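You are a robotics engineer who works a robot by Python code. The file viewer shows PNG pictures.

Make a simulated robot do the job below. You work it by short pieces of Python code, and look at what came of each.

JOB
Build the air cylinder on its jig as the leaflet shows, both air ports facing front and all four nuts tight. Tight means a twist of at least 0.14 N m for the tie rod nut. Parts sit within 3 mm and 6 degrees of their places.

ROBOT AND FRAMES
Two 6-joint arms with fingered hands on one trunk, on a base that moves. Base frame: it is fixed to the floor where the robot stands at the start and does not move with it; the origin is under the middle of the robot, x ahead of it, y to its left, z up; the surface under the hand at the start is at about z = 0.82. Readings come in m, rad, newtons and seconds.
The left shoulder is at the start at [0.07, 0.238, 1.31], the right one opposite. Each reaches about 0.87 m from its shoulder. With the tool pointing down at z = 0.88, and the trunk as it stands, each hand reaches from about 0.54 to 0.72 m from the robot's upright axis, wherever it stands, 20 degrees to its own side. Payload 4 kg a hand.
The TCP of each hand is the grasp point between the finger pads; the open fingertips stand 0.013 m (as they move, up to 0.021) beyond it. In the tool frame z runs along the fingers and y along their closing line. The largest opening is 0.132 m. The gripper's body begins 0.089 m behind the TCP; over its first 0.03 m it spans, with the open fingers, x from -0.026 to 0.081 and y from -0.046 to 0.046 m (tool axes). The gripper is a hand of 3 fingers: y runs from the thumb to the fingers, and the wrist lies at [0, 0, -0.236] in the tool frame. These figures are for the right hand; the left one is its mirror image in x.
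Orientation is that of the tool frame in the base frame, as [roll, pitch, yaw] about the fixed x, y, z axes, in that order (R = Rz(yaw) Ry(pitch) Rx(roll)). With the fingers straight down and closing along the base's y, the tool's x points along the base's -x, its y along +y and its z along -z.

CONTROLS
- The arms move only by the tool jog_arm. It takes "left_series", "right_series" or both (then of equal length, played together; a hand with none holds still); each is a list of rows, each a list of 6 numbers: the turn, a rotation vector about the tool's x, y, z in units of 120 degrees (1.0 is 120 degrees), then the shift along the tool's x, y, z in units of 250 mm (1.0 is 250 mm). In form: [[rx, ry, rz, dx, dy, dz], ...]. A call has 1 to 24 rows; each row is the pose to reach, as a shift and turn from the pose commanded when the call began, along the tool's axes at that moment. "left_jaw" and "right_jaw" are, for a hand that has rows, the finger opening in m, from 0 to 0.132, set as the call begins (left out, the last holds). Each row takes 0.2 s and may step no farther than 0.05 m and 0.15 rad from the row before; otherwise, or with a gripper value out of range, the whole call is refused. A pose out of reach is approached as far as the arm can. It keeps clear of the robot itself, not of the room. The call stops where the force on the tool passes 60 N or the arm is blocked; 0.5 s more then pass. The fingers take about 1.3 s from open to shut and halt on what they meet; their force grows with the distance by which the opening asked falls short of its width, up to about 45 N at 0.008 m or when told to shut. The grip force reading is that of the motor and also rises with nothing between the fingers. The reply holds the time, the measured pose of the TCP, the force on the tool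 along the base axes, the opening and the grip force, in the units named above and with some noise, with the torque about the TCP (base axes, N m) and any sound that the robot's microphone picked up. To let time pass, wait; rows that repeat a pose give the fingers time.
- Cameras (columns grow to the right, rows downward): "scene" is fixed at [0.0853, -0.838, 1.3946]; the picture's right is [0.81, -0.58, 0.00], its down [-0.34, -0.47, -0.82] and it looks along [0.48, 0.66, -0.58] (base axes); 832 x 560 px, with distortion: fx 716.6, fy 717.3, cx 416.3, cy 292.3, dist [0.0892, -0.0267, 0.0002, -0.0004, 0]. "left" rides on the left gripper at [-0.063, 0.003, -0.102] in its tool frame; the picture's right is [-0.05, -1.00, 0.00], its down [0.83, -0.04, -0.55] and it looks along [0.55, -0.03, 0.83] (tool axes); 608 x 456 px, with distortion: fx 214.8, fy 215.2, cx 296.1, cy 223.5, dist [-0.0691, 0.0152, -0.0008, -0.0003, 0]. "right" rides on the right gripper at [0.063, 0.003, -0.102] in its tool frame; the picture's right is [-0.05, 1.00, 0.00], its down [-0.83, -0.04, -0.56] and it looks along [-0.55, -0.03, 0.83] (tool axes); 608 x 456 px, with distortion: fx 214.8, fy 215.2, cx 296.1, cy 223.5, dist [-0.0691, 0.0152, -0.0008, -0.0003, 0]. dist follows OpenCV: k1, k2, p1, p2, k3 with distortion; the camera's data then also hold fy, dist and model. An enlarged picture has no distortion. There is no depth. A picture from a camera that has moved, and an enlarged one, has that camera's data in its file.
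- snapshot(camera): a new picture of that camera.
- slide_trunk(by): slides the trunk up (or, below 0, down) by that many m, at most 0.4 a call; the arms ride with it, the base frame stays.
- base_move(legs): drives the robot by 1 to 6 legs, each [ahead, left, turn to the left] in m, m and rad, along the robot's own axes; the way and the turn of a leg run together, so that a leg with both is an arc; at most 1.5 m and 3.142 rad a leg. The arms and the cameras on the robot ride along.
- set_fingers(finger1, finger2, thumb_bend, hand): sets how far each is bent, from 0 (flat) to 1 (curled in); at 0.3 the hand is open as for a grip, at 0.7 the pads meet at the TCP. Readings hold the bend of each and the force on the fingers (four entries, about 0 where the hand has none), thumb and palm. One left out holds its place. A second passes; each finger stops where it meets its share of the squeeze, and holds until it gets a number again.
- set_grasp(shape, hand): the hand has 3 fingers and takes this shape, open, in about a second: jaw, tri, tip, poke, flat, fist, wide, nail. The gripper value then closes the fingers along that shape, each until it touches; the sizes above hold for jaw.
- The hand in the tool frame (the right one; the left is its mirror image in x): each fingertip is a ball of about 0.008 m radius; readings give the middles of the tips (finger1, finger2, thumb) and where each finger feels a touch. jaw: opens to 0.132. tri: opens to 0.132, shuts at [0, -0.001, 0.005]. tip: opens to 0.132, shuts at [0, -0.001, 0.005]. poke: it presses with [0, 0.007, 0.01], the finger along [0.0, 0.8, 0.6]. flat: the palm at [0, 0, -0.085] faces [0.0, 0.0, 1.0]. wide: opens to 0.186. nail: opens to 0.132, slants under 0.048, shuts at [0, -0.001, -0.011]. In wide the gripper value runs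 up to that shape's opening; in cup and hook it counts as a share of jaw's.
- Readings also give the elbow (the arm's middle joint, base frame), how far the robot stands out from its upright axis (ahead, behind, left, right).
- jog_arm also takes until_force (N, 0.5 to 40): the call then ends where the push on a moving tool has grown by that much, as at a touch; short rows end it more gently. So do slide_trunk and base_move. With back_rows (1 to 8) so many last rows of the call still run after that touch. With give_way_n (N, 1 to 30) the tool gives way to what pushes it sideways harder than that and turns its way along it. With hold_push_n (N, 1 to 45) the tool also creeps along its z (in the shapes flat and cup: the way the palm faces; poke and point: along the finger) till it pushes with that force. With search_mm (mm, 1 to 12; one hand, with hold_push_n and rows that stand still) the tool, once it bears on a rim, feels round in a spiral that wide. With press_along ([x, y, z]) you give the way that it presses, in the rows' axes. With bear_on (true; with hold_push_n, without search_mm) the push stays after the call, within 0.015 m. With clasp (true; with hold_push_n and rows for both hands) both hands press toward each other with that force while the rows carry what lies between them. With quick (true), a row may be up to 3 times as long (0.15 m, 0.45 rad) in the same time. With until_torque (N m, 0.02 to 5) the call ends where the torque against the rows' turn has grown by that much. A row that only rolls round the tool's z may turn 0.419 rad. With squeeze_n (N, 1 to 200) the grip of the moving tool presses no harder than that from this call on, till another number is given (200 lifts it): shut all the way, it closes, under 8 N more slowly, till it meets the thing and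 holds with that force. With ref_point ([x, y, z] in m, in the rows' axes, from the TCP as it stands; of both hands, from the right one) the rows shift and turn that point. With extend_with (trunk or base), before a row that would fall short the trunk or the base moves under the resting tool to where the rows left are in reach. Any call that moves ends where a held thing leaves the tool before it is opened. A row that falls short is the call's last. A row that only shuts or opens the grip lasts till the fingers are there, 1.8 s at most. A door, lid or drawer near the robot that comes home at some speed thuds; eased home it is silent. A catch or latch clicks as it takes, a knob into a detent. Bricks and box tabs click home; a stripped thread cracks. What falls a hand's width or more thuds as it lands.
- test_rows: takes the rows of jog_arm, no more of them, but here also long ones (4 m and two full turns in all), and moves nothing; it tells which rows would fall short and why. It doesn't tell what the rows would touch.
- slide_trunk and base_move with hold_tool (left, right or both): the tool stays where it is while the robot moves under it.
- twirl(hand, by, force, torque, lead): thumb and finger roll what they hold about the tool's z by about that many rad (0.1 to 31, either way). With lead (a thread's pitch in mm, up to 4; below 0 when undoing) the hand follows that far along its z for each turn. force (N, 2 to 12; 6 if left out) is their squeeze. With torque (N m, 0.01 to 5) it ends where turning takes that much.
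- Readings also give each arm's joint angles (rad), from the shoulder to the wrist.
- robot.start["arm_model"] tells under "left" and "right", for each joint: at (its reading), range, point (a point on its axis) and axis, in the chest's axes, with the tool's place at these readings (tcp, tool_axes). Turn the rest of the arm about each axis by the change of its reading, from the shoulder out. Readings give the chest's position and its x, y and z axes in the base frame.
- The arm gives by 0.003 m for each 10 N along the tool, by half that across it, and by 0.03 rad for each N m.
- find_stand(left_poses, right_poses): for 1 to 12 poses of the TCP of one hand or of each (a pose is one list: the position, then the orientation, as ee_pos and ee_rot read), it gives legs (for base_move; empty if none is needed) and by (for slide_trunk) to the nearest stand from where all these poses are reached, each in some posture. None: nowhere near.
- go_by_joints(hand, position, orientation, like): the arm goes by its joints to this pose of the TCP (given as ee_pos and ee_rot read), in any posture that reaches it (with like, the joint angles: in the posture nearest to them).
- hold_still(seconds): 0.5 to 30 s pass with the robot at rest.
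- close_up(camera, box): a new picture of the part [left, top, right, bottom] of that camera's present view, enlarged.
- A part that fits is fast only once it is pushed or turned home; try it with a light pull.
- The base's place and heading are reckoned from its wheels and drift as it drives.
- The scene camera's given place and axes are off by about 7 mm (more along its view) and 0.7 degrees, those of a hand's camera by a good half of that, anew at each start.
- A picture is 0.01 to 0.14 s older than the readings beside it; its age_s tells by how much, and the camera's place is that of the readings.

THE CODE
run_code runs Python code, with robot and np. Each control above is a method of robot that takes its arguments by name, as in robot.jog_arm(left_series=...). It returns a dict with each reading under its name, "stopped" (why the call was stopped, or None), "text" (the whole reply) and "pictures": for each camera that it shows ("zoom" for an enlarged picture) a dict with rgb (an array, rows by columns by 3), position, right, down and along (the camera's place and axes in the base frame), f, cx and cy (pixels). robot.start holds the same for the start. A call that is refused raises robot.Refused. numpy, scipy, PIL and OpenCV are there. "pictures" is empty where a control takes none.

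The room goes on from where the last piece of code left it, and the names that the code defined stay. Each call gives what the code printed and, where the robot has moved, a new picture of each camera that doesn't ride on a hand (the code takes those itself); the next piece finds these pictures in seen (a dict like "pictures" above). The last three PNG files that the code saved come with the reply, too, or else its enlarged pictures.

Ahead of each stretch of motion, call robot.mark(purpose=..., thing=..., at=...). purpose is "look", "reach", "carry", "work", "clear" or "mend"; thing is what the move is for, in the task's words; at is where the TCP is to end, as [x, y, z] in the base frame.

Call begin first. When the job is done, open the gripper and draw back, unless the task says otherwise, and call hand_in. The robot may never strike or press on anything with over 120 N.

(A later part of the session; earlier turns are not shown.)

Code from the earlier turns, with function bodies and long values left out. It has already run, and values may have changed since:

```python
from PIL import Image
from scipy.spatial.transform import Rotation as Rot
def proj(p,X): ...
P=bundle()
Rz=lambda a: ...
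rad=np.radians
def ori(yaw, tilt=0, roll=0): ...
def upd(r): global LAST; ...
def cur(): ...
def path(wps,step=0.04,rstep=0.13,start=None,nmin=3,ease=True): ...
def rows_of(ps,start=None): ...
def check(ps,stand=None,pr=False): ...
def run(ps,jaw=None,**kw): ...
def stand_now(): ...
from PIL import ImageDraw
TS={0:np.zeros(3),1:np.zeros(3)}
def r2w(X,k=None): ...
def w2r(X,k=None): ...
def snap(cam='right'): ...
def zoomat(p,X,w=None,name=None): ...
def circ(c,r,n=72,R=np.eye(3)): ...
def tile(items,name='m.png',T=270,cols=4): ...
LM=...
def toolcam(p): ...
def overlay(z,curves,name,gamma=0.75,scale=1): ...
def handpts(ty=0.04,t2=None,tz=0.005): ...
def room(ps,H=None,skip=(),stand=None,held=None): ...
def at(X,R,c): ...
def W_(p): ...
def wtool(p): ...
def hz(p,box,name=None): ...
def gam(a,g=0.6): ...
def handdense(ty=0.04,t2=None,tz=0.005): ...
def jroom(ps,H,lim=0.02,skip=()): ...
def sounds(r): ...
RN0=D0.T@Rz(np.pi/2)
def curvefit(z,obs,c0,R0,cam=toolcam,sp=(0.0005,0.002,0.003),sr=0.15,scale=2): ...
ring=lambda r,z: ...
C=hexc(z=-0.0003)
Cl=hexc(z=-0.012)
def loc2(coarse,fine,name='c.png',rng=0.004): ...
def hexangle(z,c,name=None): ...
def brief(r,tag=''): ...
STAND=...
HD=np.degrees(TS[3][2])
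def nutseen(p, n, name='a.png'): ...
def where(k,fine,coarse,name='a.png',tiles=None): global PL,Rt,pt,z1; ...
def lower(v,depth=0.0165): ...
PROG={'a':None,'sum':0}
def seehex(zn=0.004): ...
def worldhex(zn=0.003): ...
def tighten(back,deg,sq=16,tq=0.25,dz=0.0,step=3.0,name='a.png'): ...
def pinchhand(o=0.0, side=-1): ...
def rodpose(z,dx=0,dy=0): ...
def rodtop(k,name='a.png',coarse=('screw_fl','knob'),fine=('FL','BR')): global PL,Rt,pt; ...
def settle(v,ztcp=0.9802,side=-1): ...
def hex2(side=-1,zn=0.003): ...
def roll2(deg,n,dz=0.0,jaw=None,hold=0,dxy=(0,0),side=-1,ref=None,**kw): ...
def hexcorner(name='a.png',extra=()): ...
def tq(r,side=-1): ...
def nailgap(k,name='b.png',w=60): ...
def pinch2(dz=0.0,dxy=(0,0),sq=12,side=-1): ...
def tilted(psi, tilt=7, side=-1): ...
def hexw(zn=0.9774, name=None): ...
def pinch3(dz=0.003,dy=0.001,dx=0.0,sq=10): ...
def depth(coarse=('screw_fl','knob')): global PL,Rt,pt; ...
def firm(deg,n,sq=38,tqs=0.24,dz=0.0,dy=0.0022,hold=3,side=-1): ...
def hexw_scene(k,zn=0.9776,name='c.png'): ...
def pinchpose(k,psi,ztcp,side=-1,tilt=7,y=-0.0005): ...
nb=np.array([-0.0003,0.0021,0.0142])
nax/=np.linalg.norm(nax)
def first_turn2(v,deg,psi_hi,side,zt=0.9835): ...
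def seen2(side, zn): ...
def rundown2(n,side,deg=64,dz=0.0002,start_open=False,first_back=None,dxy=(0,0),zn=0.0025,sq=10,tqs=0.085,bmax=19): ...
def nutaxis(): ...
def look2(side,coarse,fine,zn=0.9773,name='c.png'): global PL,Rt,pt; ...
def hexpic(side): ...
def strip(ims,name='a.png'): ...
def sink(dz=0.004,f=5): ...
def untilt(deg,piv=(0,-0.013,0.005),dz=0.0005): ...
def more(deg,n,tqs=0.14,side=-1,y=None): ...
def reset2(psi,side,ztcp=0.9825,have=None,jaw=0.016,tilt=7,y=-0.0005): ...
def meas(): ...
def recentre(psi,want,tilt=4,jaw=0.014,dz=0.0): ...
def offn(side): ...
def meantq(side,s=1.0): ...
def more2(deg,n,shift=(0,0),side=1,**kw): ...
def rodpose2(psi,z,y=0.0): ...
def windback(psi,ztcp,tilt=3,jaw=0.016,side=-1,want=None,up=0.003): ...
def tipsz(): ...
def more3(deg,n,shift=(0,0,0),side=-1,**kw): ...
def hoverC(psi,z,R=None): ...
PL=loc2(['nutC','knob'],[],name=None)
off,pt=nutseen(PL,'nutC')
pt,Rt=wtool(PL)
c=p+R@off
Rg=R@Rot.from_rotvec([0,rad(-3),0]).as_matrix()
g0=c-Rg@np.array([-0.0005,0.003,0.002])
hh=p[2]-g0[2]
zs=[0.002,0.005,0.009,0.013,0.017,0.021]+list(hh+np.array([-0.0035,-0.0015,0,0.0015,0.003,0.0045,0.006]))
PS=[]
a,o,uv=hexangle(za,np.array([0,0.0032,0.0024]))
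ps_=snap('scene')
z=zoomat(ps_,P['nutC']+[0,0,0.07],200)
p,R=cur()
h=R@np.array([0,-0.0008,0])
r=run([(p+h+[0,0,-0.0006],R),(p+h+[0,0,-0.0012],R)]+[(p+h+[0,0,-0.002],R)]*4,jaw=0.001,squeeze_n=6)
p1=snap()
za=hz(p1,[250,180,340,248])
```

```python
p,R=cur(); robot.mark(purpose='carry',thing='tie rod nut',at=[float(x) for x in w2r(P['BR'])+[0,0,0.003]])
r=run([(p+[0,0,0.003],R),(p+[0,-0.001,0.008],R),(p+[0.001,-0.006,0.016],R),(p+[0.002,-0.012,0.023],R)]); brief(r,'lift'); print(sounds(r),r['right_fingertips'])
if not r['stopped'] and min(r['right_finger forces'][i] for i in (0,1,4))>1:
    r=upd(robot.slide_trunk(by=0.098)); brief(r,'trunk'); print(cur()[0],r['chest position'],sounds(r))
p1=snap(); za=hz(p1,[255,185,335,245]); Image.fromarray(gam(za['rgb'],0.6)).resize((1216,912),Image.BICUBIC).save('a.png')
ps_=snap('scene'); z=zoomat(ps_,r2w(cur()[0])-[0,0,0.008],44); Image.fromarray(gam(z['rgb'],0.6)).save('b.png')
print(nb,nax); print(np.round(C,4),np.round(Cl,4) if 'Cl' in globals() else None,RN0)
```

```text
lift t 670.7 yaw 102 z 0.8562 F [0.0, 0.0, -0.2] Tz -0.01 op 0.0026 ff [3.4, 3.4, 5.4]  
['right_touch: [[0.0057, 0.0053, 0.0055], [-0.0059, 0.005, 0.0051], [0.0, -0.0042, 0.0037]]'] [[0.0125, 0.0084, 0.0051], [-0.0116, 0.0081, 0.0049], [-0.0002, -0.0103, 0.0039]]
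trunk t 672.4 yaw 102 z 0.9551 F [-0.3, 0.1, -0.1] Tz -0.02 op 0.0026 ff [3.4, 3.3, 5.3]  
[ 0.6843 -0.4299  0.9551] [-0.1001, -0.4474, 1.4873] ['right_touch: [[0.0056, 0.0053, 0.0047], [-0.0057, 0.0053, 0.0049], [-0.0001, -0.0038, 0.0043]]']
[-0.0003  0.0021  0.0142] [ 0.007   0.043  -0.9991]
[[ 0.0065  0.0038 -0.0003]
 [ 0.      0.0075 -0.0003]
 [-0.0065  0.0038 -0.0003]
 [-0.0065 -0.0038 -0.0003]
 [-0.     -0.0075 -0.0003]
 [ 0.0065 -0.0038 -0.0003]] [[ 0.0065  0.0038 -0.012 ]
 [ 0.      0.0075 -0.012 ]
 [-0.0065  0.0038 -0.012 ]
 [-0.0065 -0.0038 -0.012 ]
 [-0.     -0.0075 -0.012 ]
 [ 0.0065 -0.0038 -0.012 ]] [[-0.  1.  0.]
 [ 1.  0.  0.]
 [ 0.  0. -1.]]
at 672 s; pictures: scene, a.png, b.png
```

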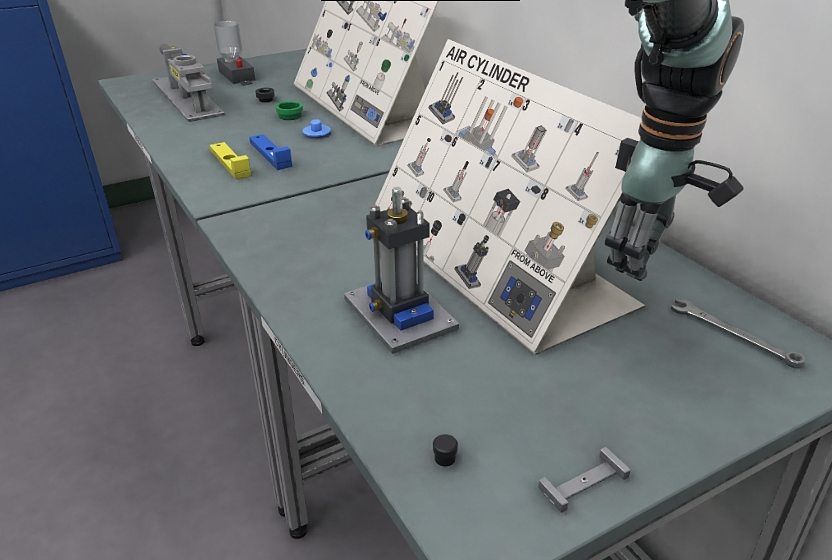

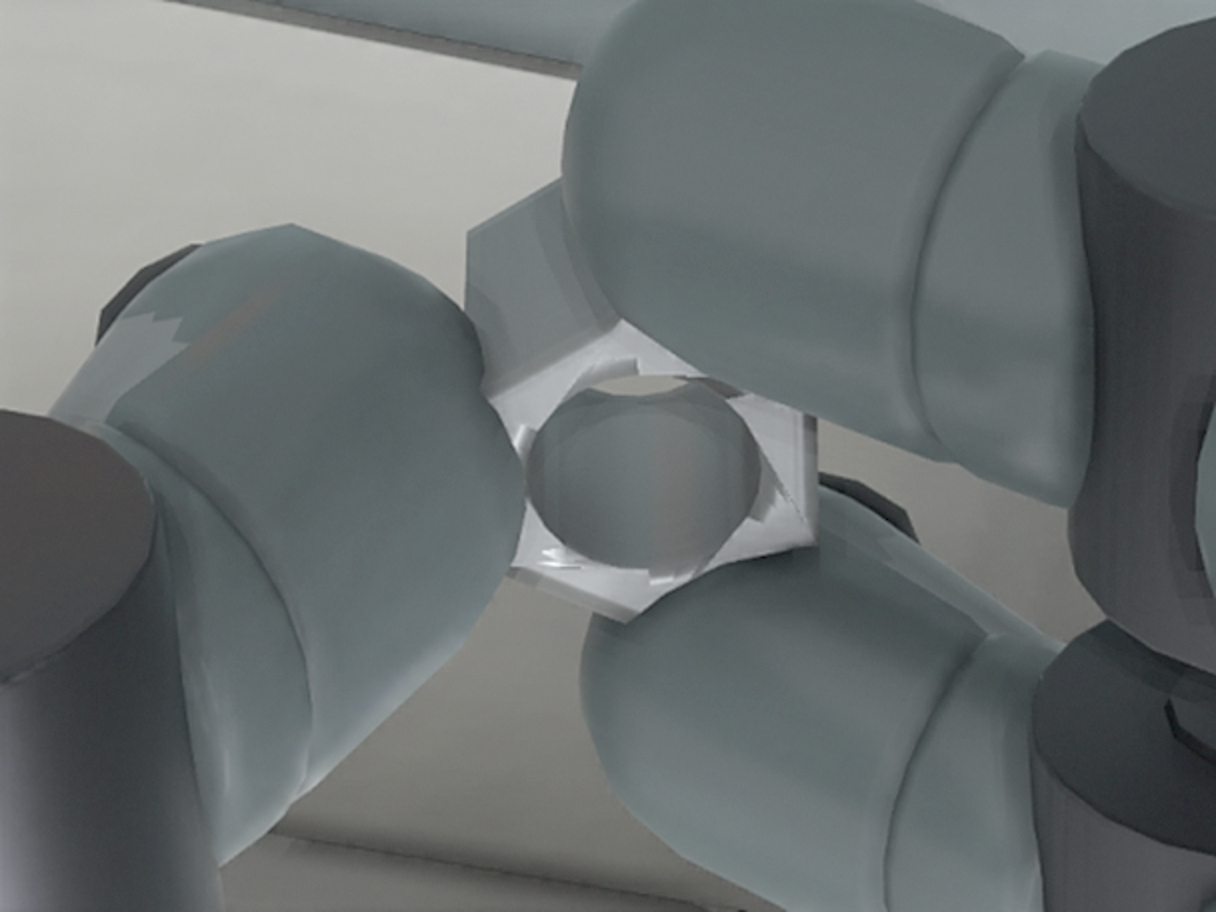

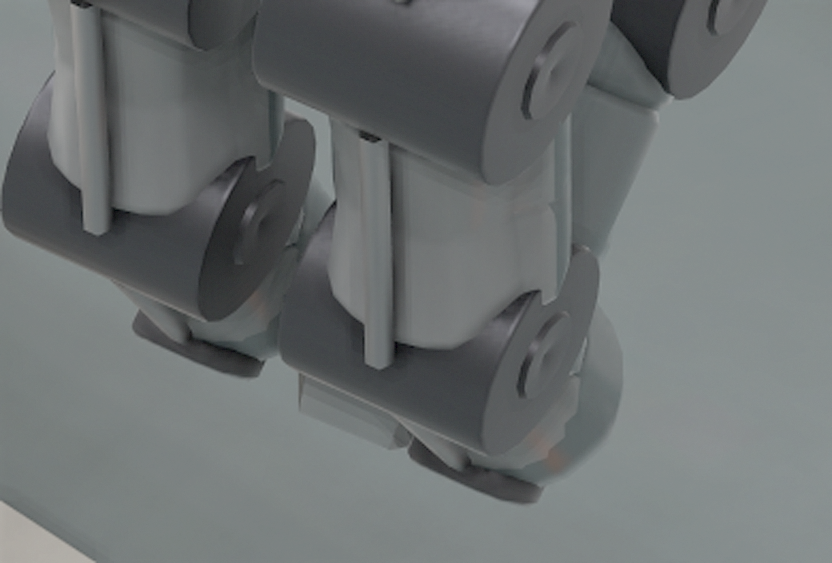

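```python
print(LM['nutC'])
rb=0.0042
obs=[(C[1],[(620,320)]),(C[3],[(510,570)]),(C[4],[(628,622)]),(C[5],[(817,543)]),(Cl[2],[(467,232)]),(np.array([C[0],C[5]]),[(817,430)]),(np.array([Cl[2],Cl[1]]),[(558,180)]),(np.array([C[2],C[1]]),[(492,394)]),
     (ring(rb,0),[(527,475),(760,470),(650,375),(630,568),(555,535),(735,403)]),(ring(rb,-0.012),[(645,394),(605,392),(685,382)])]
cN,RN=curvefit(za,obs,np.array([0,0.003,0.0024]),RN0,sp=(0.0008,0.002,0.003))
nax=RN[:,2]; nb=cN-0.012*nax; print('top',np.round(cN*1e3,2),'nb',np.round(nb*1e3,2),'axis',np.round(nax,3))
```

```text
[0.0043]
res [  6.4  -6.4 -13.8  -3.1  13.5   2.8   0.1  -1.5  -0.9   3.8  -1.6  -1.8   2.3   3.6   2.5   5.6   1.2   1.4   6.8   1.6   1.3   1.8]
top [-1.51  2.53  3.92] nb [-0.75  2.05 15.89] axis [-0.063  0.04  -0.997]
at 672 s; pictures: none, as the robot has not moved
```

```python
rb=0.0043
obs=[(C[1],[(620,320)]),(np.array([C[3],C[4]]),[(515,574),(615,619)]),(C[5],[(817,543)]),(Cl[2],[(467,232)]),(np.array([C[0],C[5]]),[(817,430)]),(np.array([Cl[2],Cl[1]]),[(558,180)]),(np.array([C[2],C[1]]),[(492,394)]),(np.array([C[2],Cl[2]]),[(466,300)]),
     (ring(rb,0),[(527,475),(760,470),(650,375),(630,568),(555,535),(735,403)]),(ring(rb,-0.012),[(645,394),(605,392),(685,382)])]
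cN,RN=curvefit(za,obs,np.array([0,0.003,0.0024]),RN0,sp=(0.0004,0.002,0.003))
nax=RN[:,2]; nb=cN-0.012*nax; print('top',np.round(cN*1e3,2),'nb',np.round(nb*1e3,2),'axis',np.round(nax,3))
im=Image.open('a.png').convert('RGB'); d=ImageDraw.Draw(im)
for cv in (np.vstack([C,C[:1]]),np.vstack([Cl,Cl[:1]]),ring(rb,0),ring(rb,-0.012)):
    uv=(proj(toolcam(za),cN+cv@RN.T)+.5)*2-.5; d.line([tuple(u) for u in uv],fill=(255,0,0))
im.crop((400,120,900,700)).save('b.png')
```

```text
res [ 3.9 -6.8 -2.1  2.1  2.6 -1.  -0.2  2.6 -0.6 -0.5  3.   0.9  1.2  0.4  4.6 -0.9 -0.8  5.7  1.2  2.   0.1]
top [-0.48  2.57  2.2 ] nb [ 0.33  2.34 14.17] axis [-0.068  0.019 -0.998]
at 672 s; pictures: b.png
```

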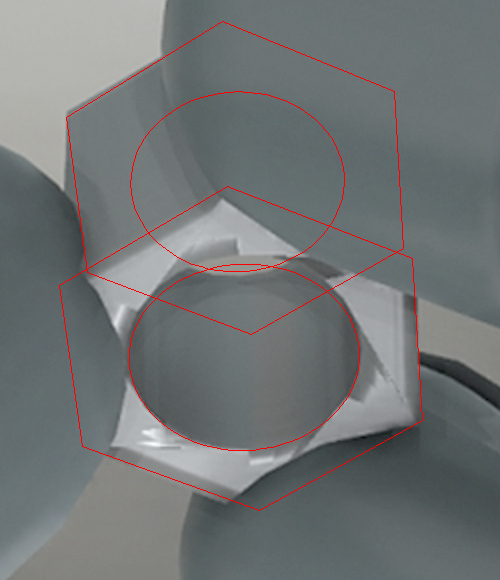

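```python
nax=np.array([-0.057,0.02,-0.998]); nax/=np.linalg.norm(nax); nb=np.array([0.0004,0.00235,0.0142])
Rfix=Rot.align_vectors([[0,0,-1.]],[nax])[0].as_matrix()
def oN(psi): return ori(psi-HD)@Rfix
p,R=cur(); S=stand_now(); g=at(w2r(P['BR'])+[0,0,0.0065],oN(175),nb)
WP=[(np.array([0.662,-0.437,0.938]),oN(102)),(np.array([0.622,-0.428,0.921]),oN(108)),(np.array([0.583,-0.368,0.922]),oN(128)),(np.array([0.575,-0.305,0.957]),oN(152)),(np.array([0.558,-0.262,0.992]),oN(169)),(g[0]+[0.004,-0.011,0.002],oN(175)),g]
PS=path(WP,step=0.03)
print(len(PS),g[0],check(PS)); H=np.vstack([handdense(0.010),[[0,0.002,0.008,0.0085]]])
dense=[((1-s)*a[0]+s*b[0],a[1]) for a,b in zip(PS,PS[1:]) for s in (0,.25,.5,.75)]
print(jroom(dense,H,lim=0.012)); print(room(PS,H=np.vstack([handpts(0.012),[[-0.033,0,-0.122,0.014]]]),skip=('table',)))
print(robot.test_rows(right_series=rows_of(PS,cur()))['text'][:100])
```

```text
15 [ 0.534  -0.2208  1.0005] [0.42, 0.52, 0.41, 0.35, 0.36, 0.42, 0.49, 0.52, 0.54, 0.57, 0.58, 0.61, 0.68, 0.78, 0.77]
{'BR': (0.0045, 55), 'rod': (0.008, 55)}
{'leaf': (0.021, 3)}
every row is in reach
right fingertips at the last pose, as now bent (base frame): [[0.545, -0.232,
at 672 s; pictures: scene
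```

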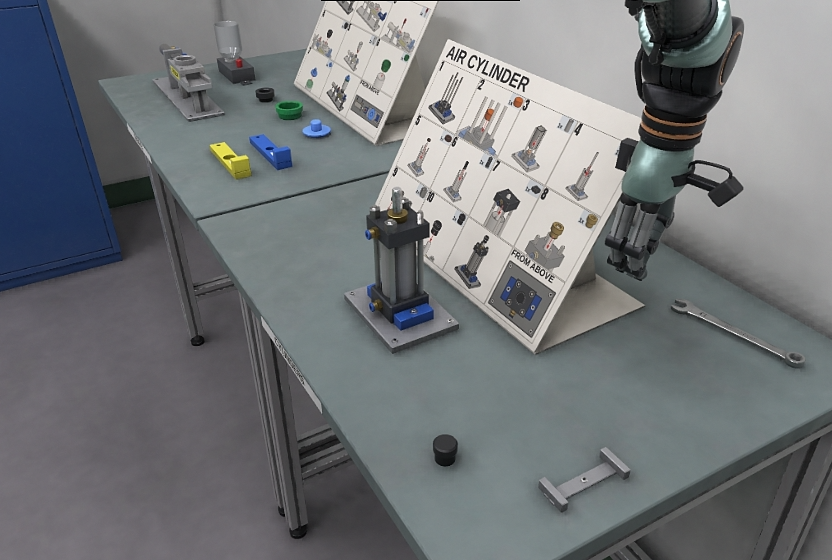

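```python
robot.mark(purpose='carry',thing='tie rod nut',at=[float(x) for x in g[0]])
r=run(PS); brief(r,'over BR'); print(sounds(r),cur()[0]-g[0])
KK='BR'
p_=snap(); Image.fromarray(gam(p_['rgb'],0.7)).save('b.png')
for n in ['screw_fl','screw_fr','screw_br','screw_blue','knob','FL','BL','FR','BR']:
    print(n,np.round(proj(W_(p_),P[n][None])[0]))
```

```text
over BR t 676.0 yaw 174 z 1.0002 F [0.5, -0.2, -1.1] Tz -0.01 op 0.0025 ff [3.3, 3.5, 4.9]  
['right_touch: [[0.0062, 0.0051, 0.0054], [-0.0055, 0.0049, 0.0044], [0.0001, -0.0037, 0.0043]]'] [ 0.0006 -0.0007 -0.0003]
screw_fl [236. 187.]
screw_fr [327. 182.]
screw_br [329. 116.]
screw_blue [310. 158.]
knob [454. 207.]
FL [244. 251.]
BL [231. 205.]
FR [298. 249.]
BR [295. 201.]
at 676 s; pictures: scene, b.png
```

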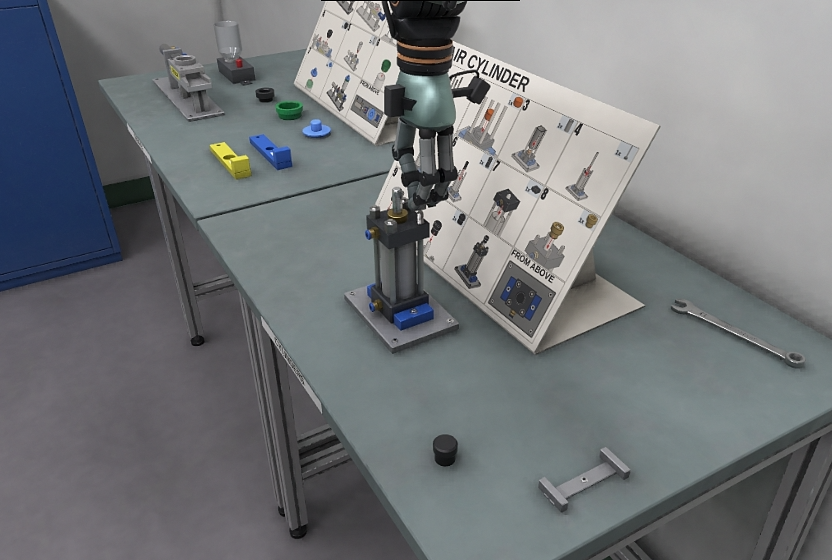

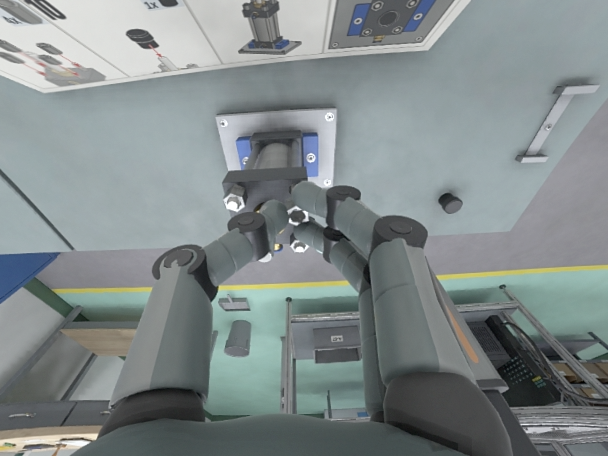

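```python
v=where('BR',['BL','FR'],['screw_br','screw_fr','screw_blue'],tiles='c.png'); print('nut bottom to rod top',np.round((v-nb)*1e3,2),'axis world',np.round(Rt@nax,3))
ps_=snap('scene'); z=zoomat(ps_,P['BR']+[0,0,0.004],30); overlay(z,[circ(P['BR'],0.0029),circ(pt+Rt@nb,0.0043)],'b.png',gamma=0.6)
```

```text
view [ 1.4 -0.7 -1.2 -0.9 -0.4 -0.4] {'screw_br': 0.9, 'screw_fr': 0.4, 'screw_blue': 0.8, 'BL': 0.5, 'FR': 0.5}
rod top in tool [-0.59  2.36 19.12] tcp z 0.9989
nut bottom to rod top [-0.99  0.01  4.92] axis world [-0.002 -0.003  1.   ]
at 676 s; pictures: c.png, a.png, b.png
```

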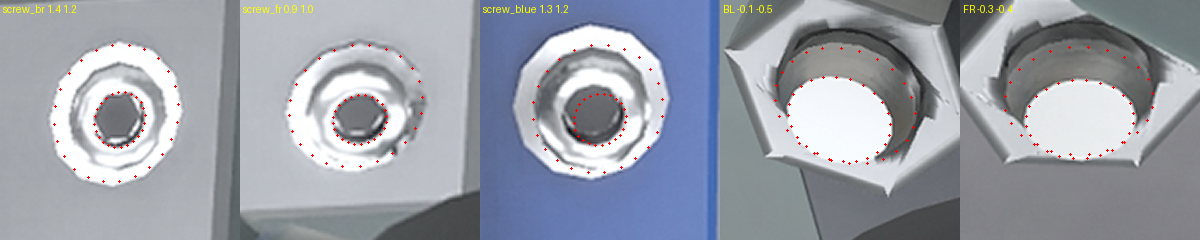

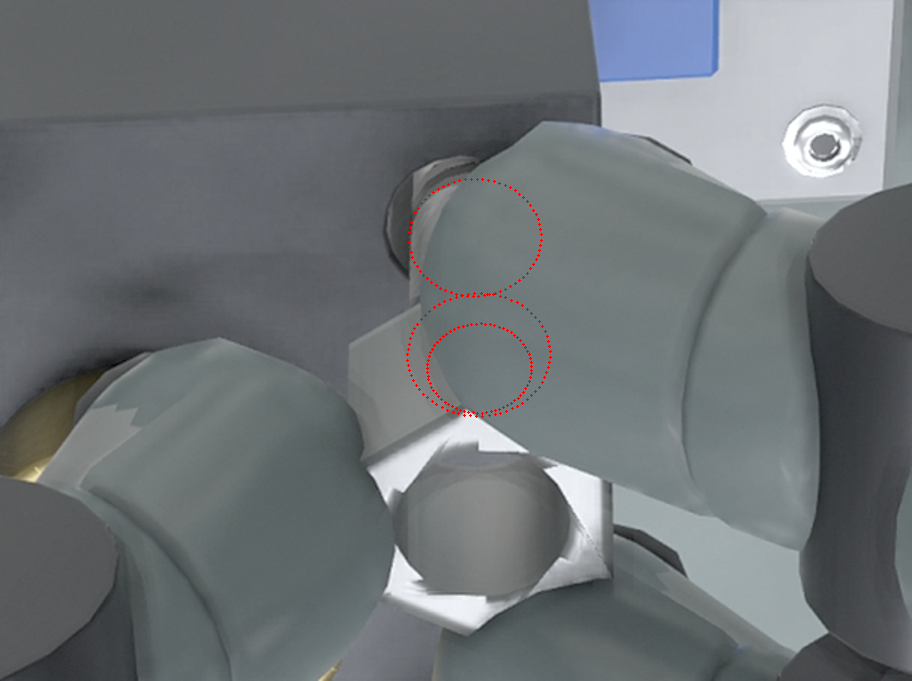

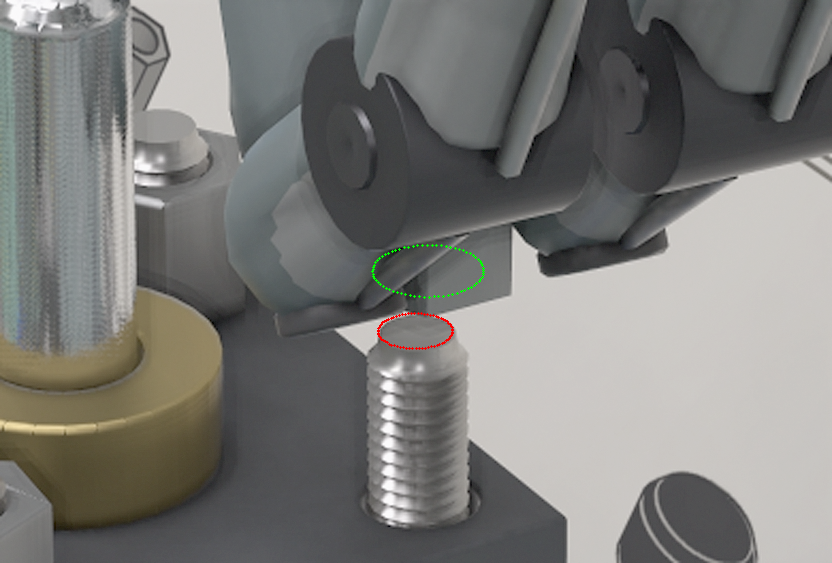

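```python
e=P['BR']-(pt+Rt@nb); print(np.round(e*1e3,2)); d=Rz(-TS[STAND][2])@e*[0.9,0.9,0]; p,R=cur()
robot.mark(purpose='carry',thing='tie rod nut',at=[float(x) for x in p+d+[0,0,e[2]-0.012]])
r=run([(p+d+[0,0,-z],R) for z in np.r_[0.0008,np.arange(0.0025,-e[2]+0.0135,0.0018)]],until_force=3); brief(r,'lower'); print(sounds(r))
v=where('BR',['BL','FR'],['screw_br','screw_fr'],tiles=None); print('nut bottom to rod top',np.round((v-nb)*1e3,2))
ps_=snap('scene'); z=zoomat(ps_,P['BR']+[0,0,-0.002],34); Image.fromarray(gam(z['rgb'],0.6)).save('b.png')
```

```text
[-1.26  0.02 -4.86]
lower t 678.3 yaw 174 z 0.9837 F [-0.6, 1.1, 0.9] Tz 0.0 op 0.0024 ff [3.2, 3.9, 5.4]  
['right_touch: [[0.0064, 0.0049, 0.0047], [-0.0067, 0.0032, 0.0048], [0.0001, -0.0038, 0.0039]]']
view [ 0.4 -0.6 -0.5 -1.3 -0.7  0.4] {'screw_br': 0.7, 'screw_fr': 0.1, 'BL': 0.4, 'FR': 0.4}
rod top in tool [-0.38  2.25  2.85] tcp z 0.9827
nut bottom to rod top [ -0.78  -0.1  -11.35]
at 678 s; pictures: scene, a.png, b.png
```

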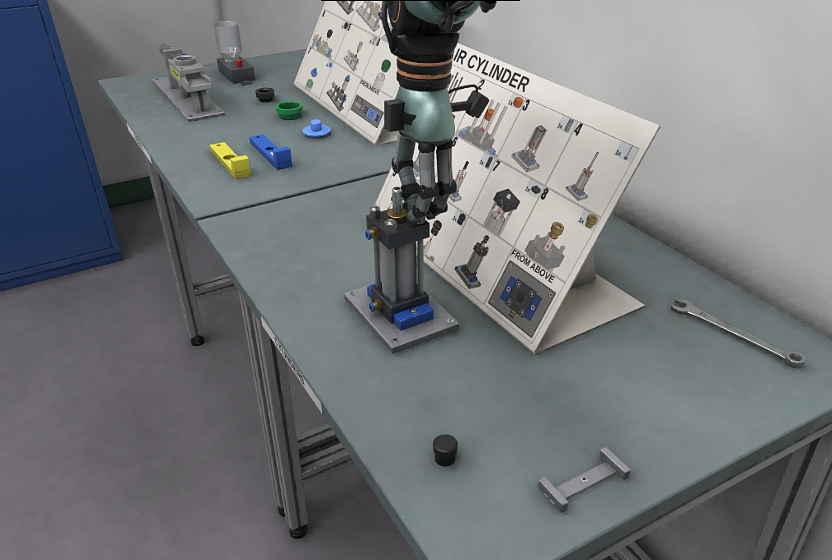

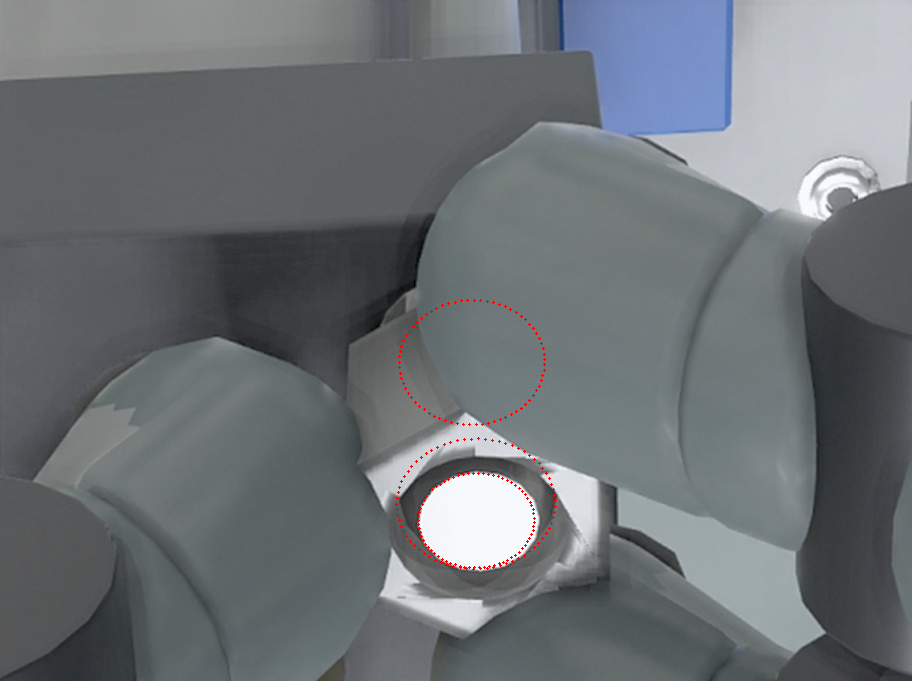

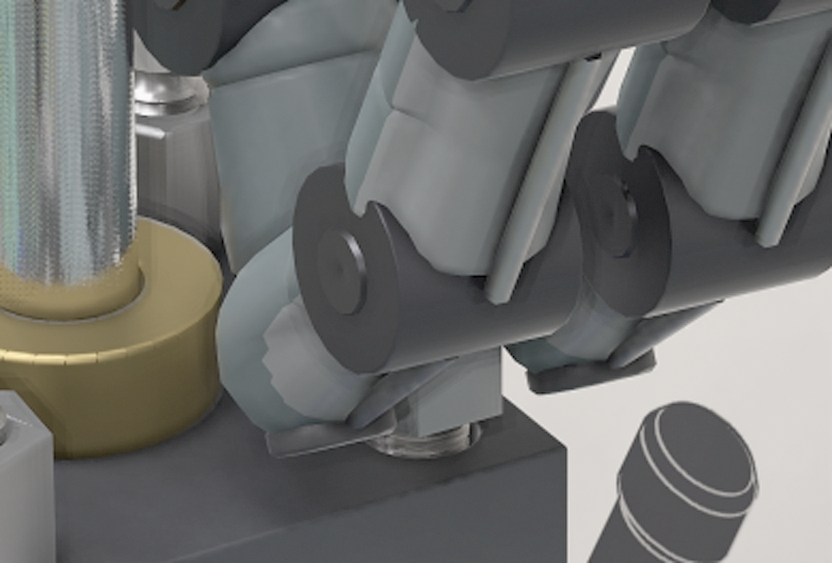

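```python
r=first_turn2(v,20,181.5,-1); print(sounds(r),r['right_fingertips'])
CO=('screw_br','screw_fr')
ax,w,b=look2(-1,CO,['BR','BL'],zn=0.9803); offn(-1); tipsz()
ps_=snap('scene'); z=zoomat(ps_,P['BR']+[0,0,-0.004],34); Image.fromarray(gam(z['rgb'],0.6)).save('b.png')
```

```text
first t 679.1 yaw 154 z 0.9827 F [0.0, 1.5, 0.4] Tz 0.03 op 0.0024 ff [3.6, 3.6, 5.8]  
back t 681.6 yaw 181 z 0.9824 F [0.1, 0.3, -1.4] Tz -0.01 op 0.0171 ff [0.1, 0.0, 0.0]  
[] [[0.0117, 0.0171, 0.0052], [-0.0119, 0.0169, 0.0046], [0.0, -0.018, 0.0034]]
view [ 1.5  0.1 -0.2  0.3 -1.6 -0.6] {'screw_br': 0.8, 'screw_fr': 10.7, 'BR': 0.2, 'BL': 0.4}
axis [-5.7 -0.5  5. ] tcp z 0.9822 w 36.0 b 3
off along -0.1 across 0.3
tips z [0.977, 0.9775, 0.9788]
at 682 s; pictures: scene, c.png, b.png
```

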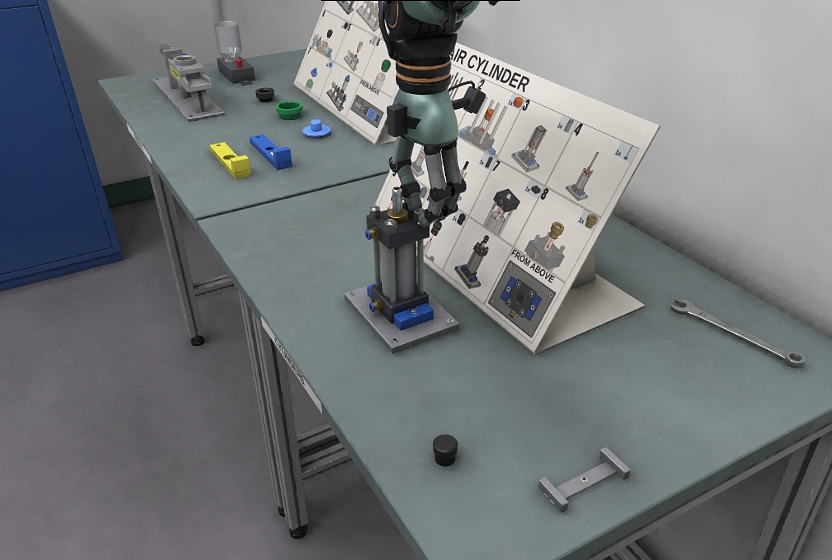

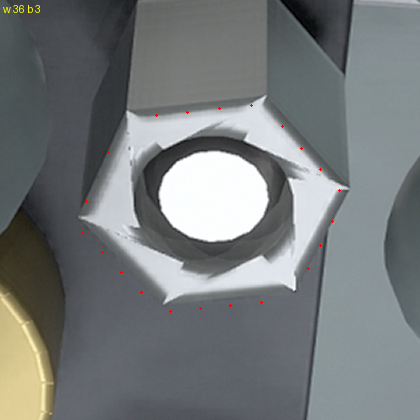

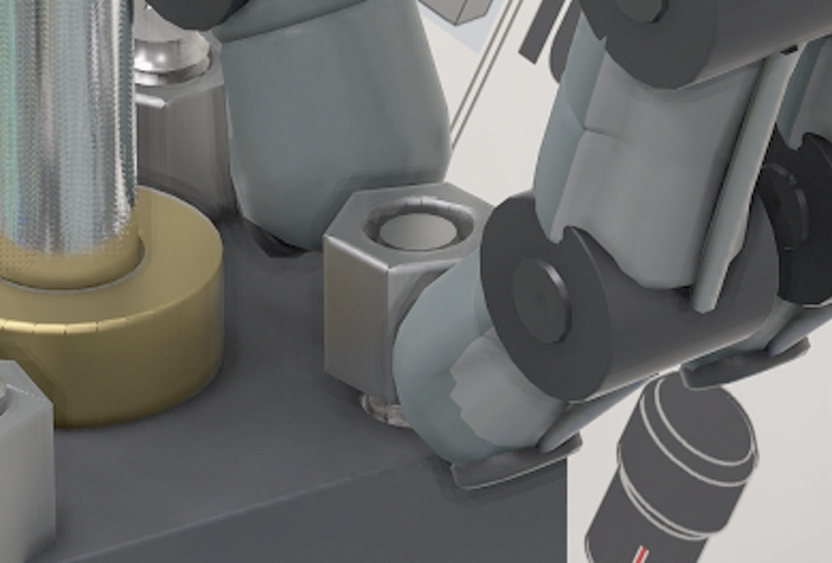

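```python
PROG.update(a=None,sum=0)
robot.mark(purpose='work',thing='tie rod nut',at=[float(x) for x in cur()[0]])
r=rundown2(6,-1,deg=63,dz=0.0001,start_open=True,zn=0.0023)
ps_=snap('scene'); z=zoomat(ps_,P['BR']+[0,0,-0.004],40); Image.fromarray(gam(z['rgb'],0.6)).save('b.png'); tile([PROG['pic']],'a.png',T=400,cols=1)
```

```text
0 b 2 (+0 =0) off [ 0.  -0.3] fb 0.1 tq -0.00 t 683.9 yaw 118 z 0.9828 F [2.3, 1.4, -0.1] Tz -0.02 op 0.0056 ff [0.0, 5.8, 7.6]  
1 b -1 (+63 =63) off [ 0.5 -0.3] fb 0.1 tq 0.01 t 688.1 yaw 118 z 0.9831 F [2.6, 2.1, -0.2] Tz -0.01 op 0.0038 ff [0.1, 5.8, 8.4]  
2 b -3 (+62 =124) off [-0.3 -0.3] fb 0.1 tq -0.02 t 692.7 yaw 118 z 0.9847 F [2.2, -0.5, 0.6] Tz -0.03 op 0.0043 ff [0.1, 6.3, 7.7]  
3 b -4 (+62 =186) off [ 1.  -1.1] fb 0.0 tq 0.01 t 697.1 yaw 118 z 0.9834 F [3.0, 1.6, -0.2] Tz -0.01 op 0.0041 ff [0.0, 4.5, 7.5]  
4 b -3 (+58 =244) off [ 0. -1.] fb 0.1 tq 0.00 t 701.7 yaw 118 z 0.9812 F [1.8, 0.8, -0.2] Tz -0.01 op 0.0049 ff [0.0, 6.3, 8.1]  
5 b -4 (+62 =306) off [-0.3 -1. ] fb 0.1 tq 0.00 t 706.1 yaw 118 z 0.9822 F [1.6, 1.3, 0.1] Tz -0.01 op 0.0043 ff [0.0, 6.1, 8.6]
at 706 s; pictures: scene, b.png, a.png
```

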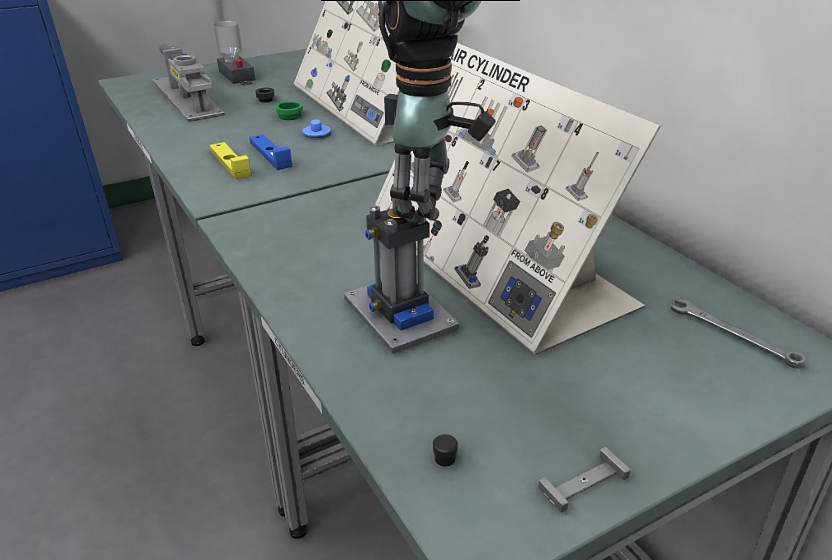

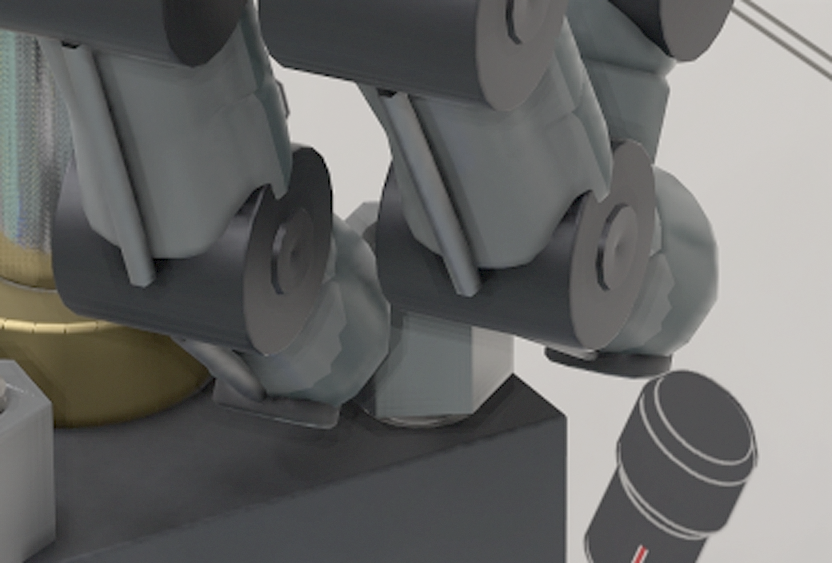

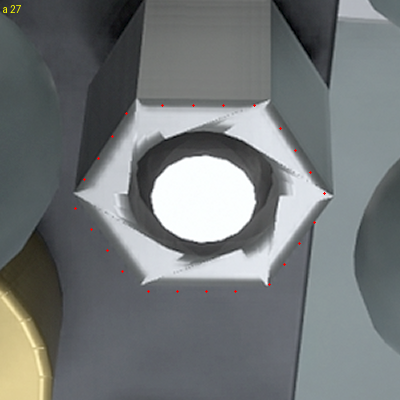

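```python
r=rundown2(7,-1,deg=62,dz=0.0002,first_back=62,zn=0.0028)
ps_=snap('scene'); z=zoomat(ps_,P['BR']+[0,0,-0.004],40); Image.fromarray(gam(z['rgb'],0.6)).save('b.png'); tile([PROG['pic']],'a.png',T=400,cols=1)
CO=('screw_br','screw_blue'); PL=loc2(CO,['BR'],name=None); pt,Rt=wtool(PL); print(pt,np.round(nutaxis()*1e3,1)); tipsz()
```

```text
0 b -4 (+60 =366) off [-0.8 -0.6] fb 0.1 tq 0.02 t 710.6 yaw 118 z 0.9826 F [1.7, 0.5, 0.2] Tz 0.01 op 0.0037 ff [0.0, 3.3, 4.9]  
1 b 5 (+51 =417) off [-0.5 -0.6] fb 0.1 tq 0.01 t 715.0 yaw 118 z 0.9826 F [1.8, 0.1, 1.0] Tz 0.0 op 0.0049 ff [0.1, 6.3, 7.5]  
2 b 2 (+63 =480) off [ 0.8 -0.2] fb 0.1 tq 0.03 t 719.7 yaw 118 z 0.9831 F [2.8, 0.4, -0.3] Tz 0.01 op 0.0037 ff [0.0, 4.2, 6.1]  
3 b 0 (+62 =542) off [-0.5 -1.4] fb 0.0 tq 0.00 t 724.3 yaw 118 z 0.9818 F [2.4, 0.6, 2.0] Tz -0.01 op 0.0061 ff [0.0, 5.9, 8.1]  
4 b 0 (+60 =602) off [-0.8 -0.2] fb 0.1 tq 0.02 t 728.7 yaw 118 z 0.9816 F [2.8, 0.7, 0.0] Tz 0.0 op 0.0053 ff [0.0, 5.6, 7.9]  
5 b -1 (+62 =663) off [-1.4 -0.3] fb 0.0 tq 0.02 t 733.4 yaw 118 z 0.9817 F [-0.3, 2.0, 0.7] Tz 0.02 op 0.0045 ff [0.0, 3.8, 3.7]  
6 b 3 (+56 =718) off [-0.5 -1.6] fb 0.1 tq -0.00 t 737.7 yaw 118 z 0.9812 F [1.9, 2.5, 0.5] Tz -0.02 op 0.0046 ff [0.1, 6.2, 8.4]  
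view [ 0.5 -0.2 -0.1 -1.7 -0.9 -0.3] {'screw_br': 0.7, 'screw_blue': 0.5, 'BR': 0.3}
[ 0.5375 -0.218   0.9813] [-5.9 -0.4  5. ]
tips z [0.979, 0.9759, 0.9773]
at 738 s; pictures: scene, b.png, a.png
```

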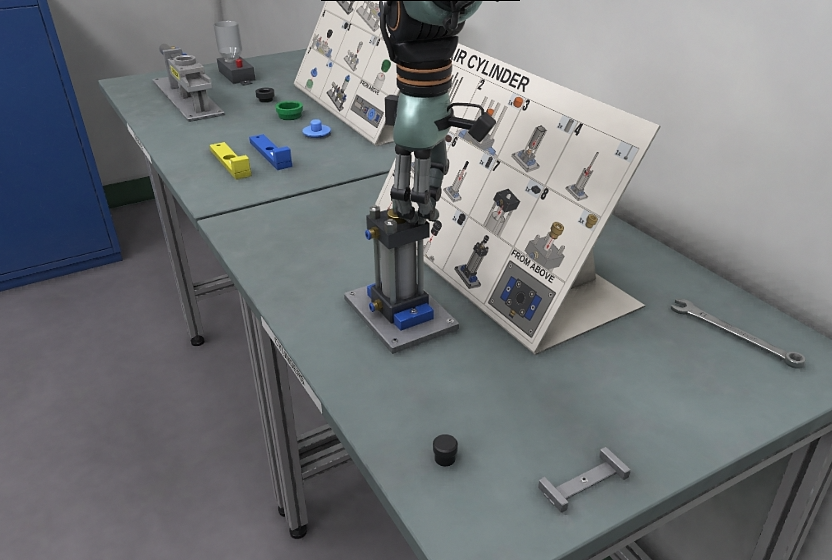

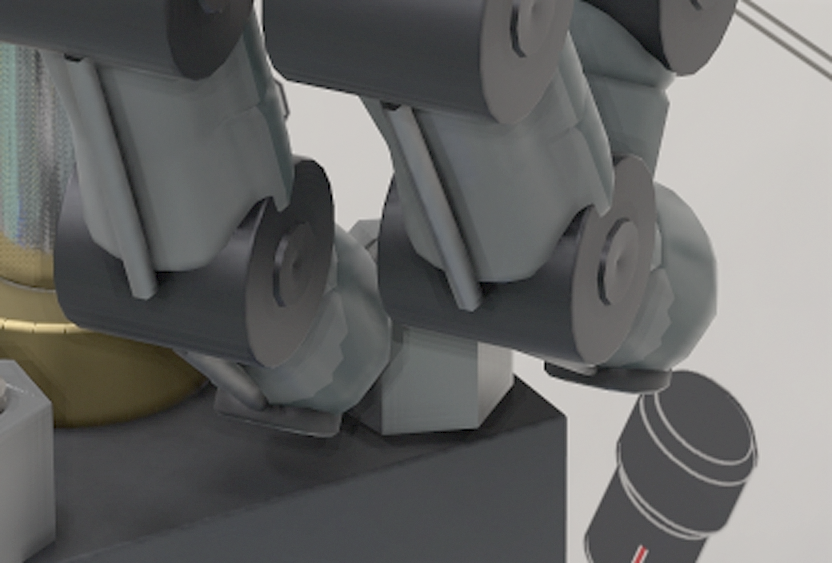

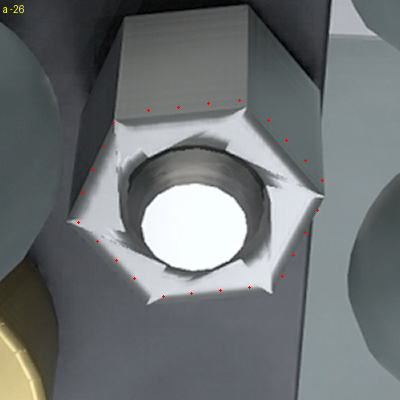

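```python
r=rundown2(6,-1,deg=62,dz=0.00025,zn=0.0035,sq=13,bmax=9,tqs=0.07)
ps_=snap('scene'); z=zoomat(ps_,P['BR']+[0,0,-0.004],40); Image.fromarray(gam(z['rgb'],0.6)).save('b.png'); tile([PROG['pic']],'a.png',T=400,cols=1)
ax,w,b=look2(-1,CO,['BR']); offn(-1); tipsz()
```

```text
0 b 0 (+63 =782) off [-1.  -0.3] fb 0.1 tq 0.02 t 742.2 yaw 118 z 0.9822 F [2.2, 1.1, 0.3] Tz 0.0 op 0.0033 ff [0.1, 8.5, 10.5]  
1 b -1 (+62 =843) off [-1.8  0.2] fb 0.1 tq 0.01 t 747.5 yaw 118 z 0.9808 F [2.1, 0.5, 0.7] Tz 0.0 op 0.003 ff [0.0, 6.3, 8.7]  
2 b -1 (+60 =903) off [-1.9 -1.1] fb 0.1 tq 0.04 t 752.1 yaw 118 z 0.9824 F [0.5, 2.3, 1.4] Tz 0.03 op 0.005 ff [0.0, 9.5, 10.0]  
3 b -1 (+60 =963) off [ 0.  -1.3] fb 0.1 tq -0.01 t 756.6 yaw 118 z 0.9807 F [1.4, 0.8, 0.2] Tz -0.02 op 0.0043 ff [0.0, 4.9, 6.1]  
4 b 0 (+58 =1022) off [-1.1 -1.1] fb 0.1 tq 0.01 t 761.0 yaw 118 z 0.9827 F [2.8, 3.5, 0.0] Tz -0.02 op 0.0026 ff [0.1, 7.1, 10.4]  
5 b -1 (+62 =1083) off [-1.  -1.1] fb 0.1 tq 0.09 t 765.7 yaw 118 z 0.9823 F [3.3, 1.1, 2.1] Tz 0.07 op 0.0038 ff [0.1, 8.3, 11.5]  
['right_touch: [-, [-0.0094, 0.0053, 0.0065], [-0.0008, -0.0063, 0.0055]]']
view [ 0.  -0.1 -0.  -0.7 -0.3 -0. ] {'screw_br': 0.5, 'screw_blue': 0.8, 'BR': 0.5}
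axis [-6.2 -0.6  5. ] tcp z 0.9809 w 44.0 b 14
off along -0.2 across -0.0
tips z [0.9791, 0.9747, 0.9767]
at 766 s; pictures: scene, b.png, a.png, c.png
```

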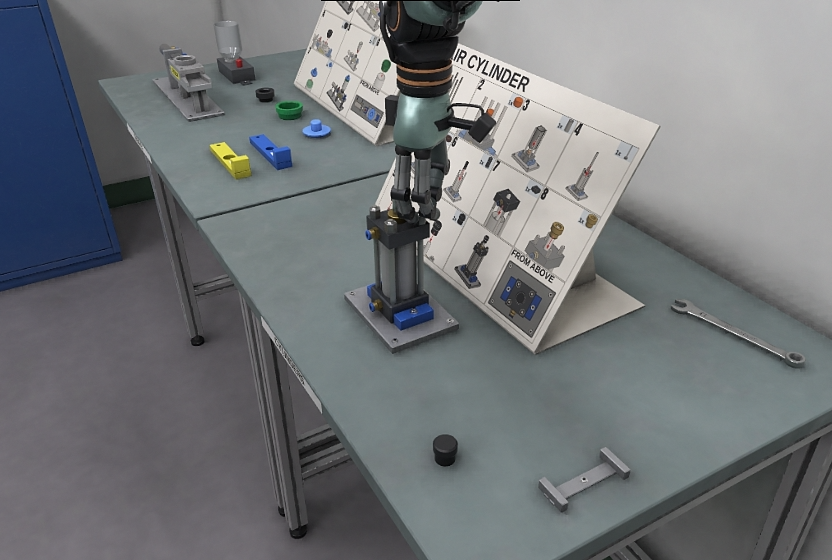

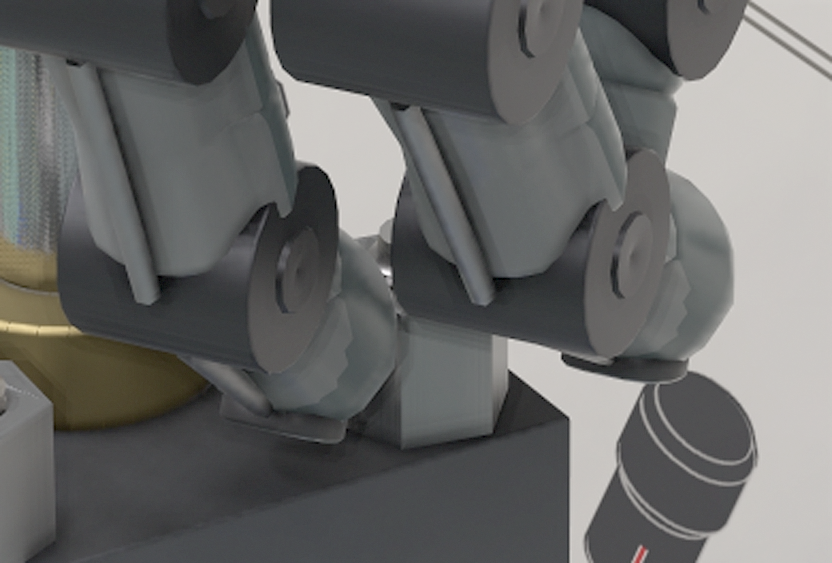

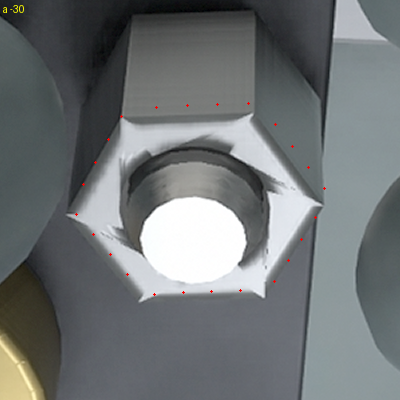

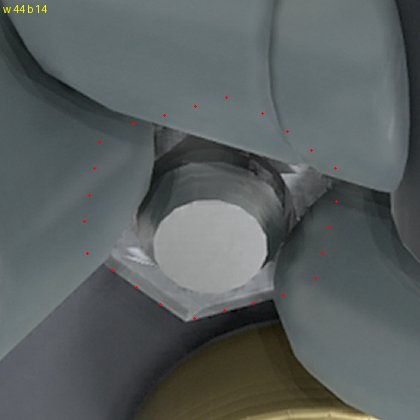

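```python
r=windback(187,0.9805,tilt=4,up=0.003,jaw=0.015,want=[-0.0055,-0.0003,0.005])
ax,w,b=look2(-1,CO,['BR']); offn(-1); tipsz()
ps_=snap('scene'); z=zoomat(ps_,P['BR']+[0,0,-0.004],40); Image.fromarray(gam(z['rgb'],0.6)).save('b.png')
```

```text
back t 768.9 yaw 187 z 0.9799 F [-0.3, -0.1, 0.7] Tz -0.03 op 0.0149 ff [0.0, 0.0, 0.1]  
    [] [[0.012, 0.0156, 0.0045], [-0.0121, 0.0145, 0.0051], [0.0004, -0.0166, 0.0031]]
view [ 2.1  0.1 -0.2  0.6 -1.6 -0.6] {'screw_br': 0.7, 'screw_blue': 0.6, 'BR': 0.8}
axis [-5.1 -1.2  4.9] tcp z 0.9800 w 45.0 b 7
off along -0.4 across 0.6
tips z [0.9766, 0.9758, 0.9758]
at 769 s; pictures: scene, c.png, b.png
```

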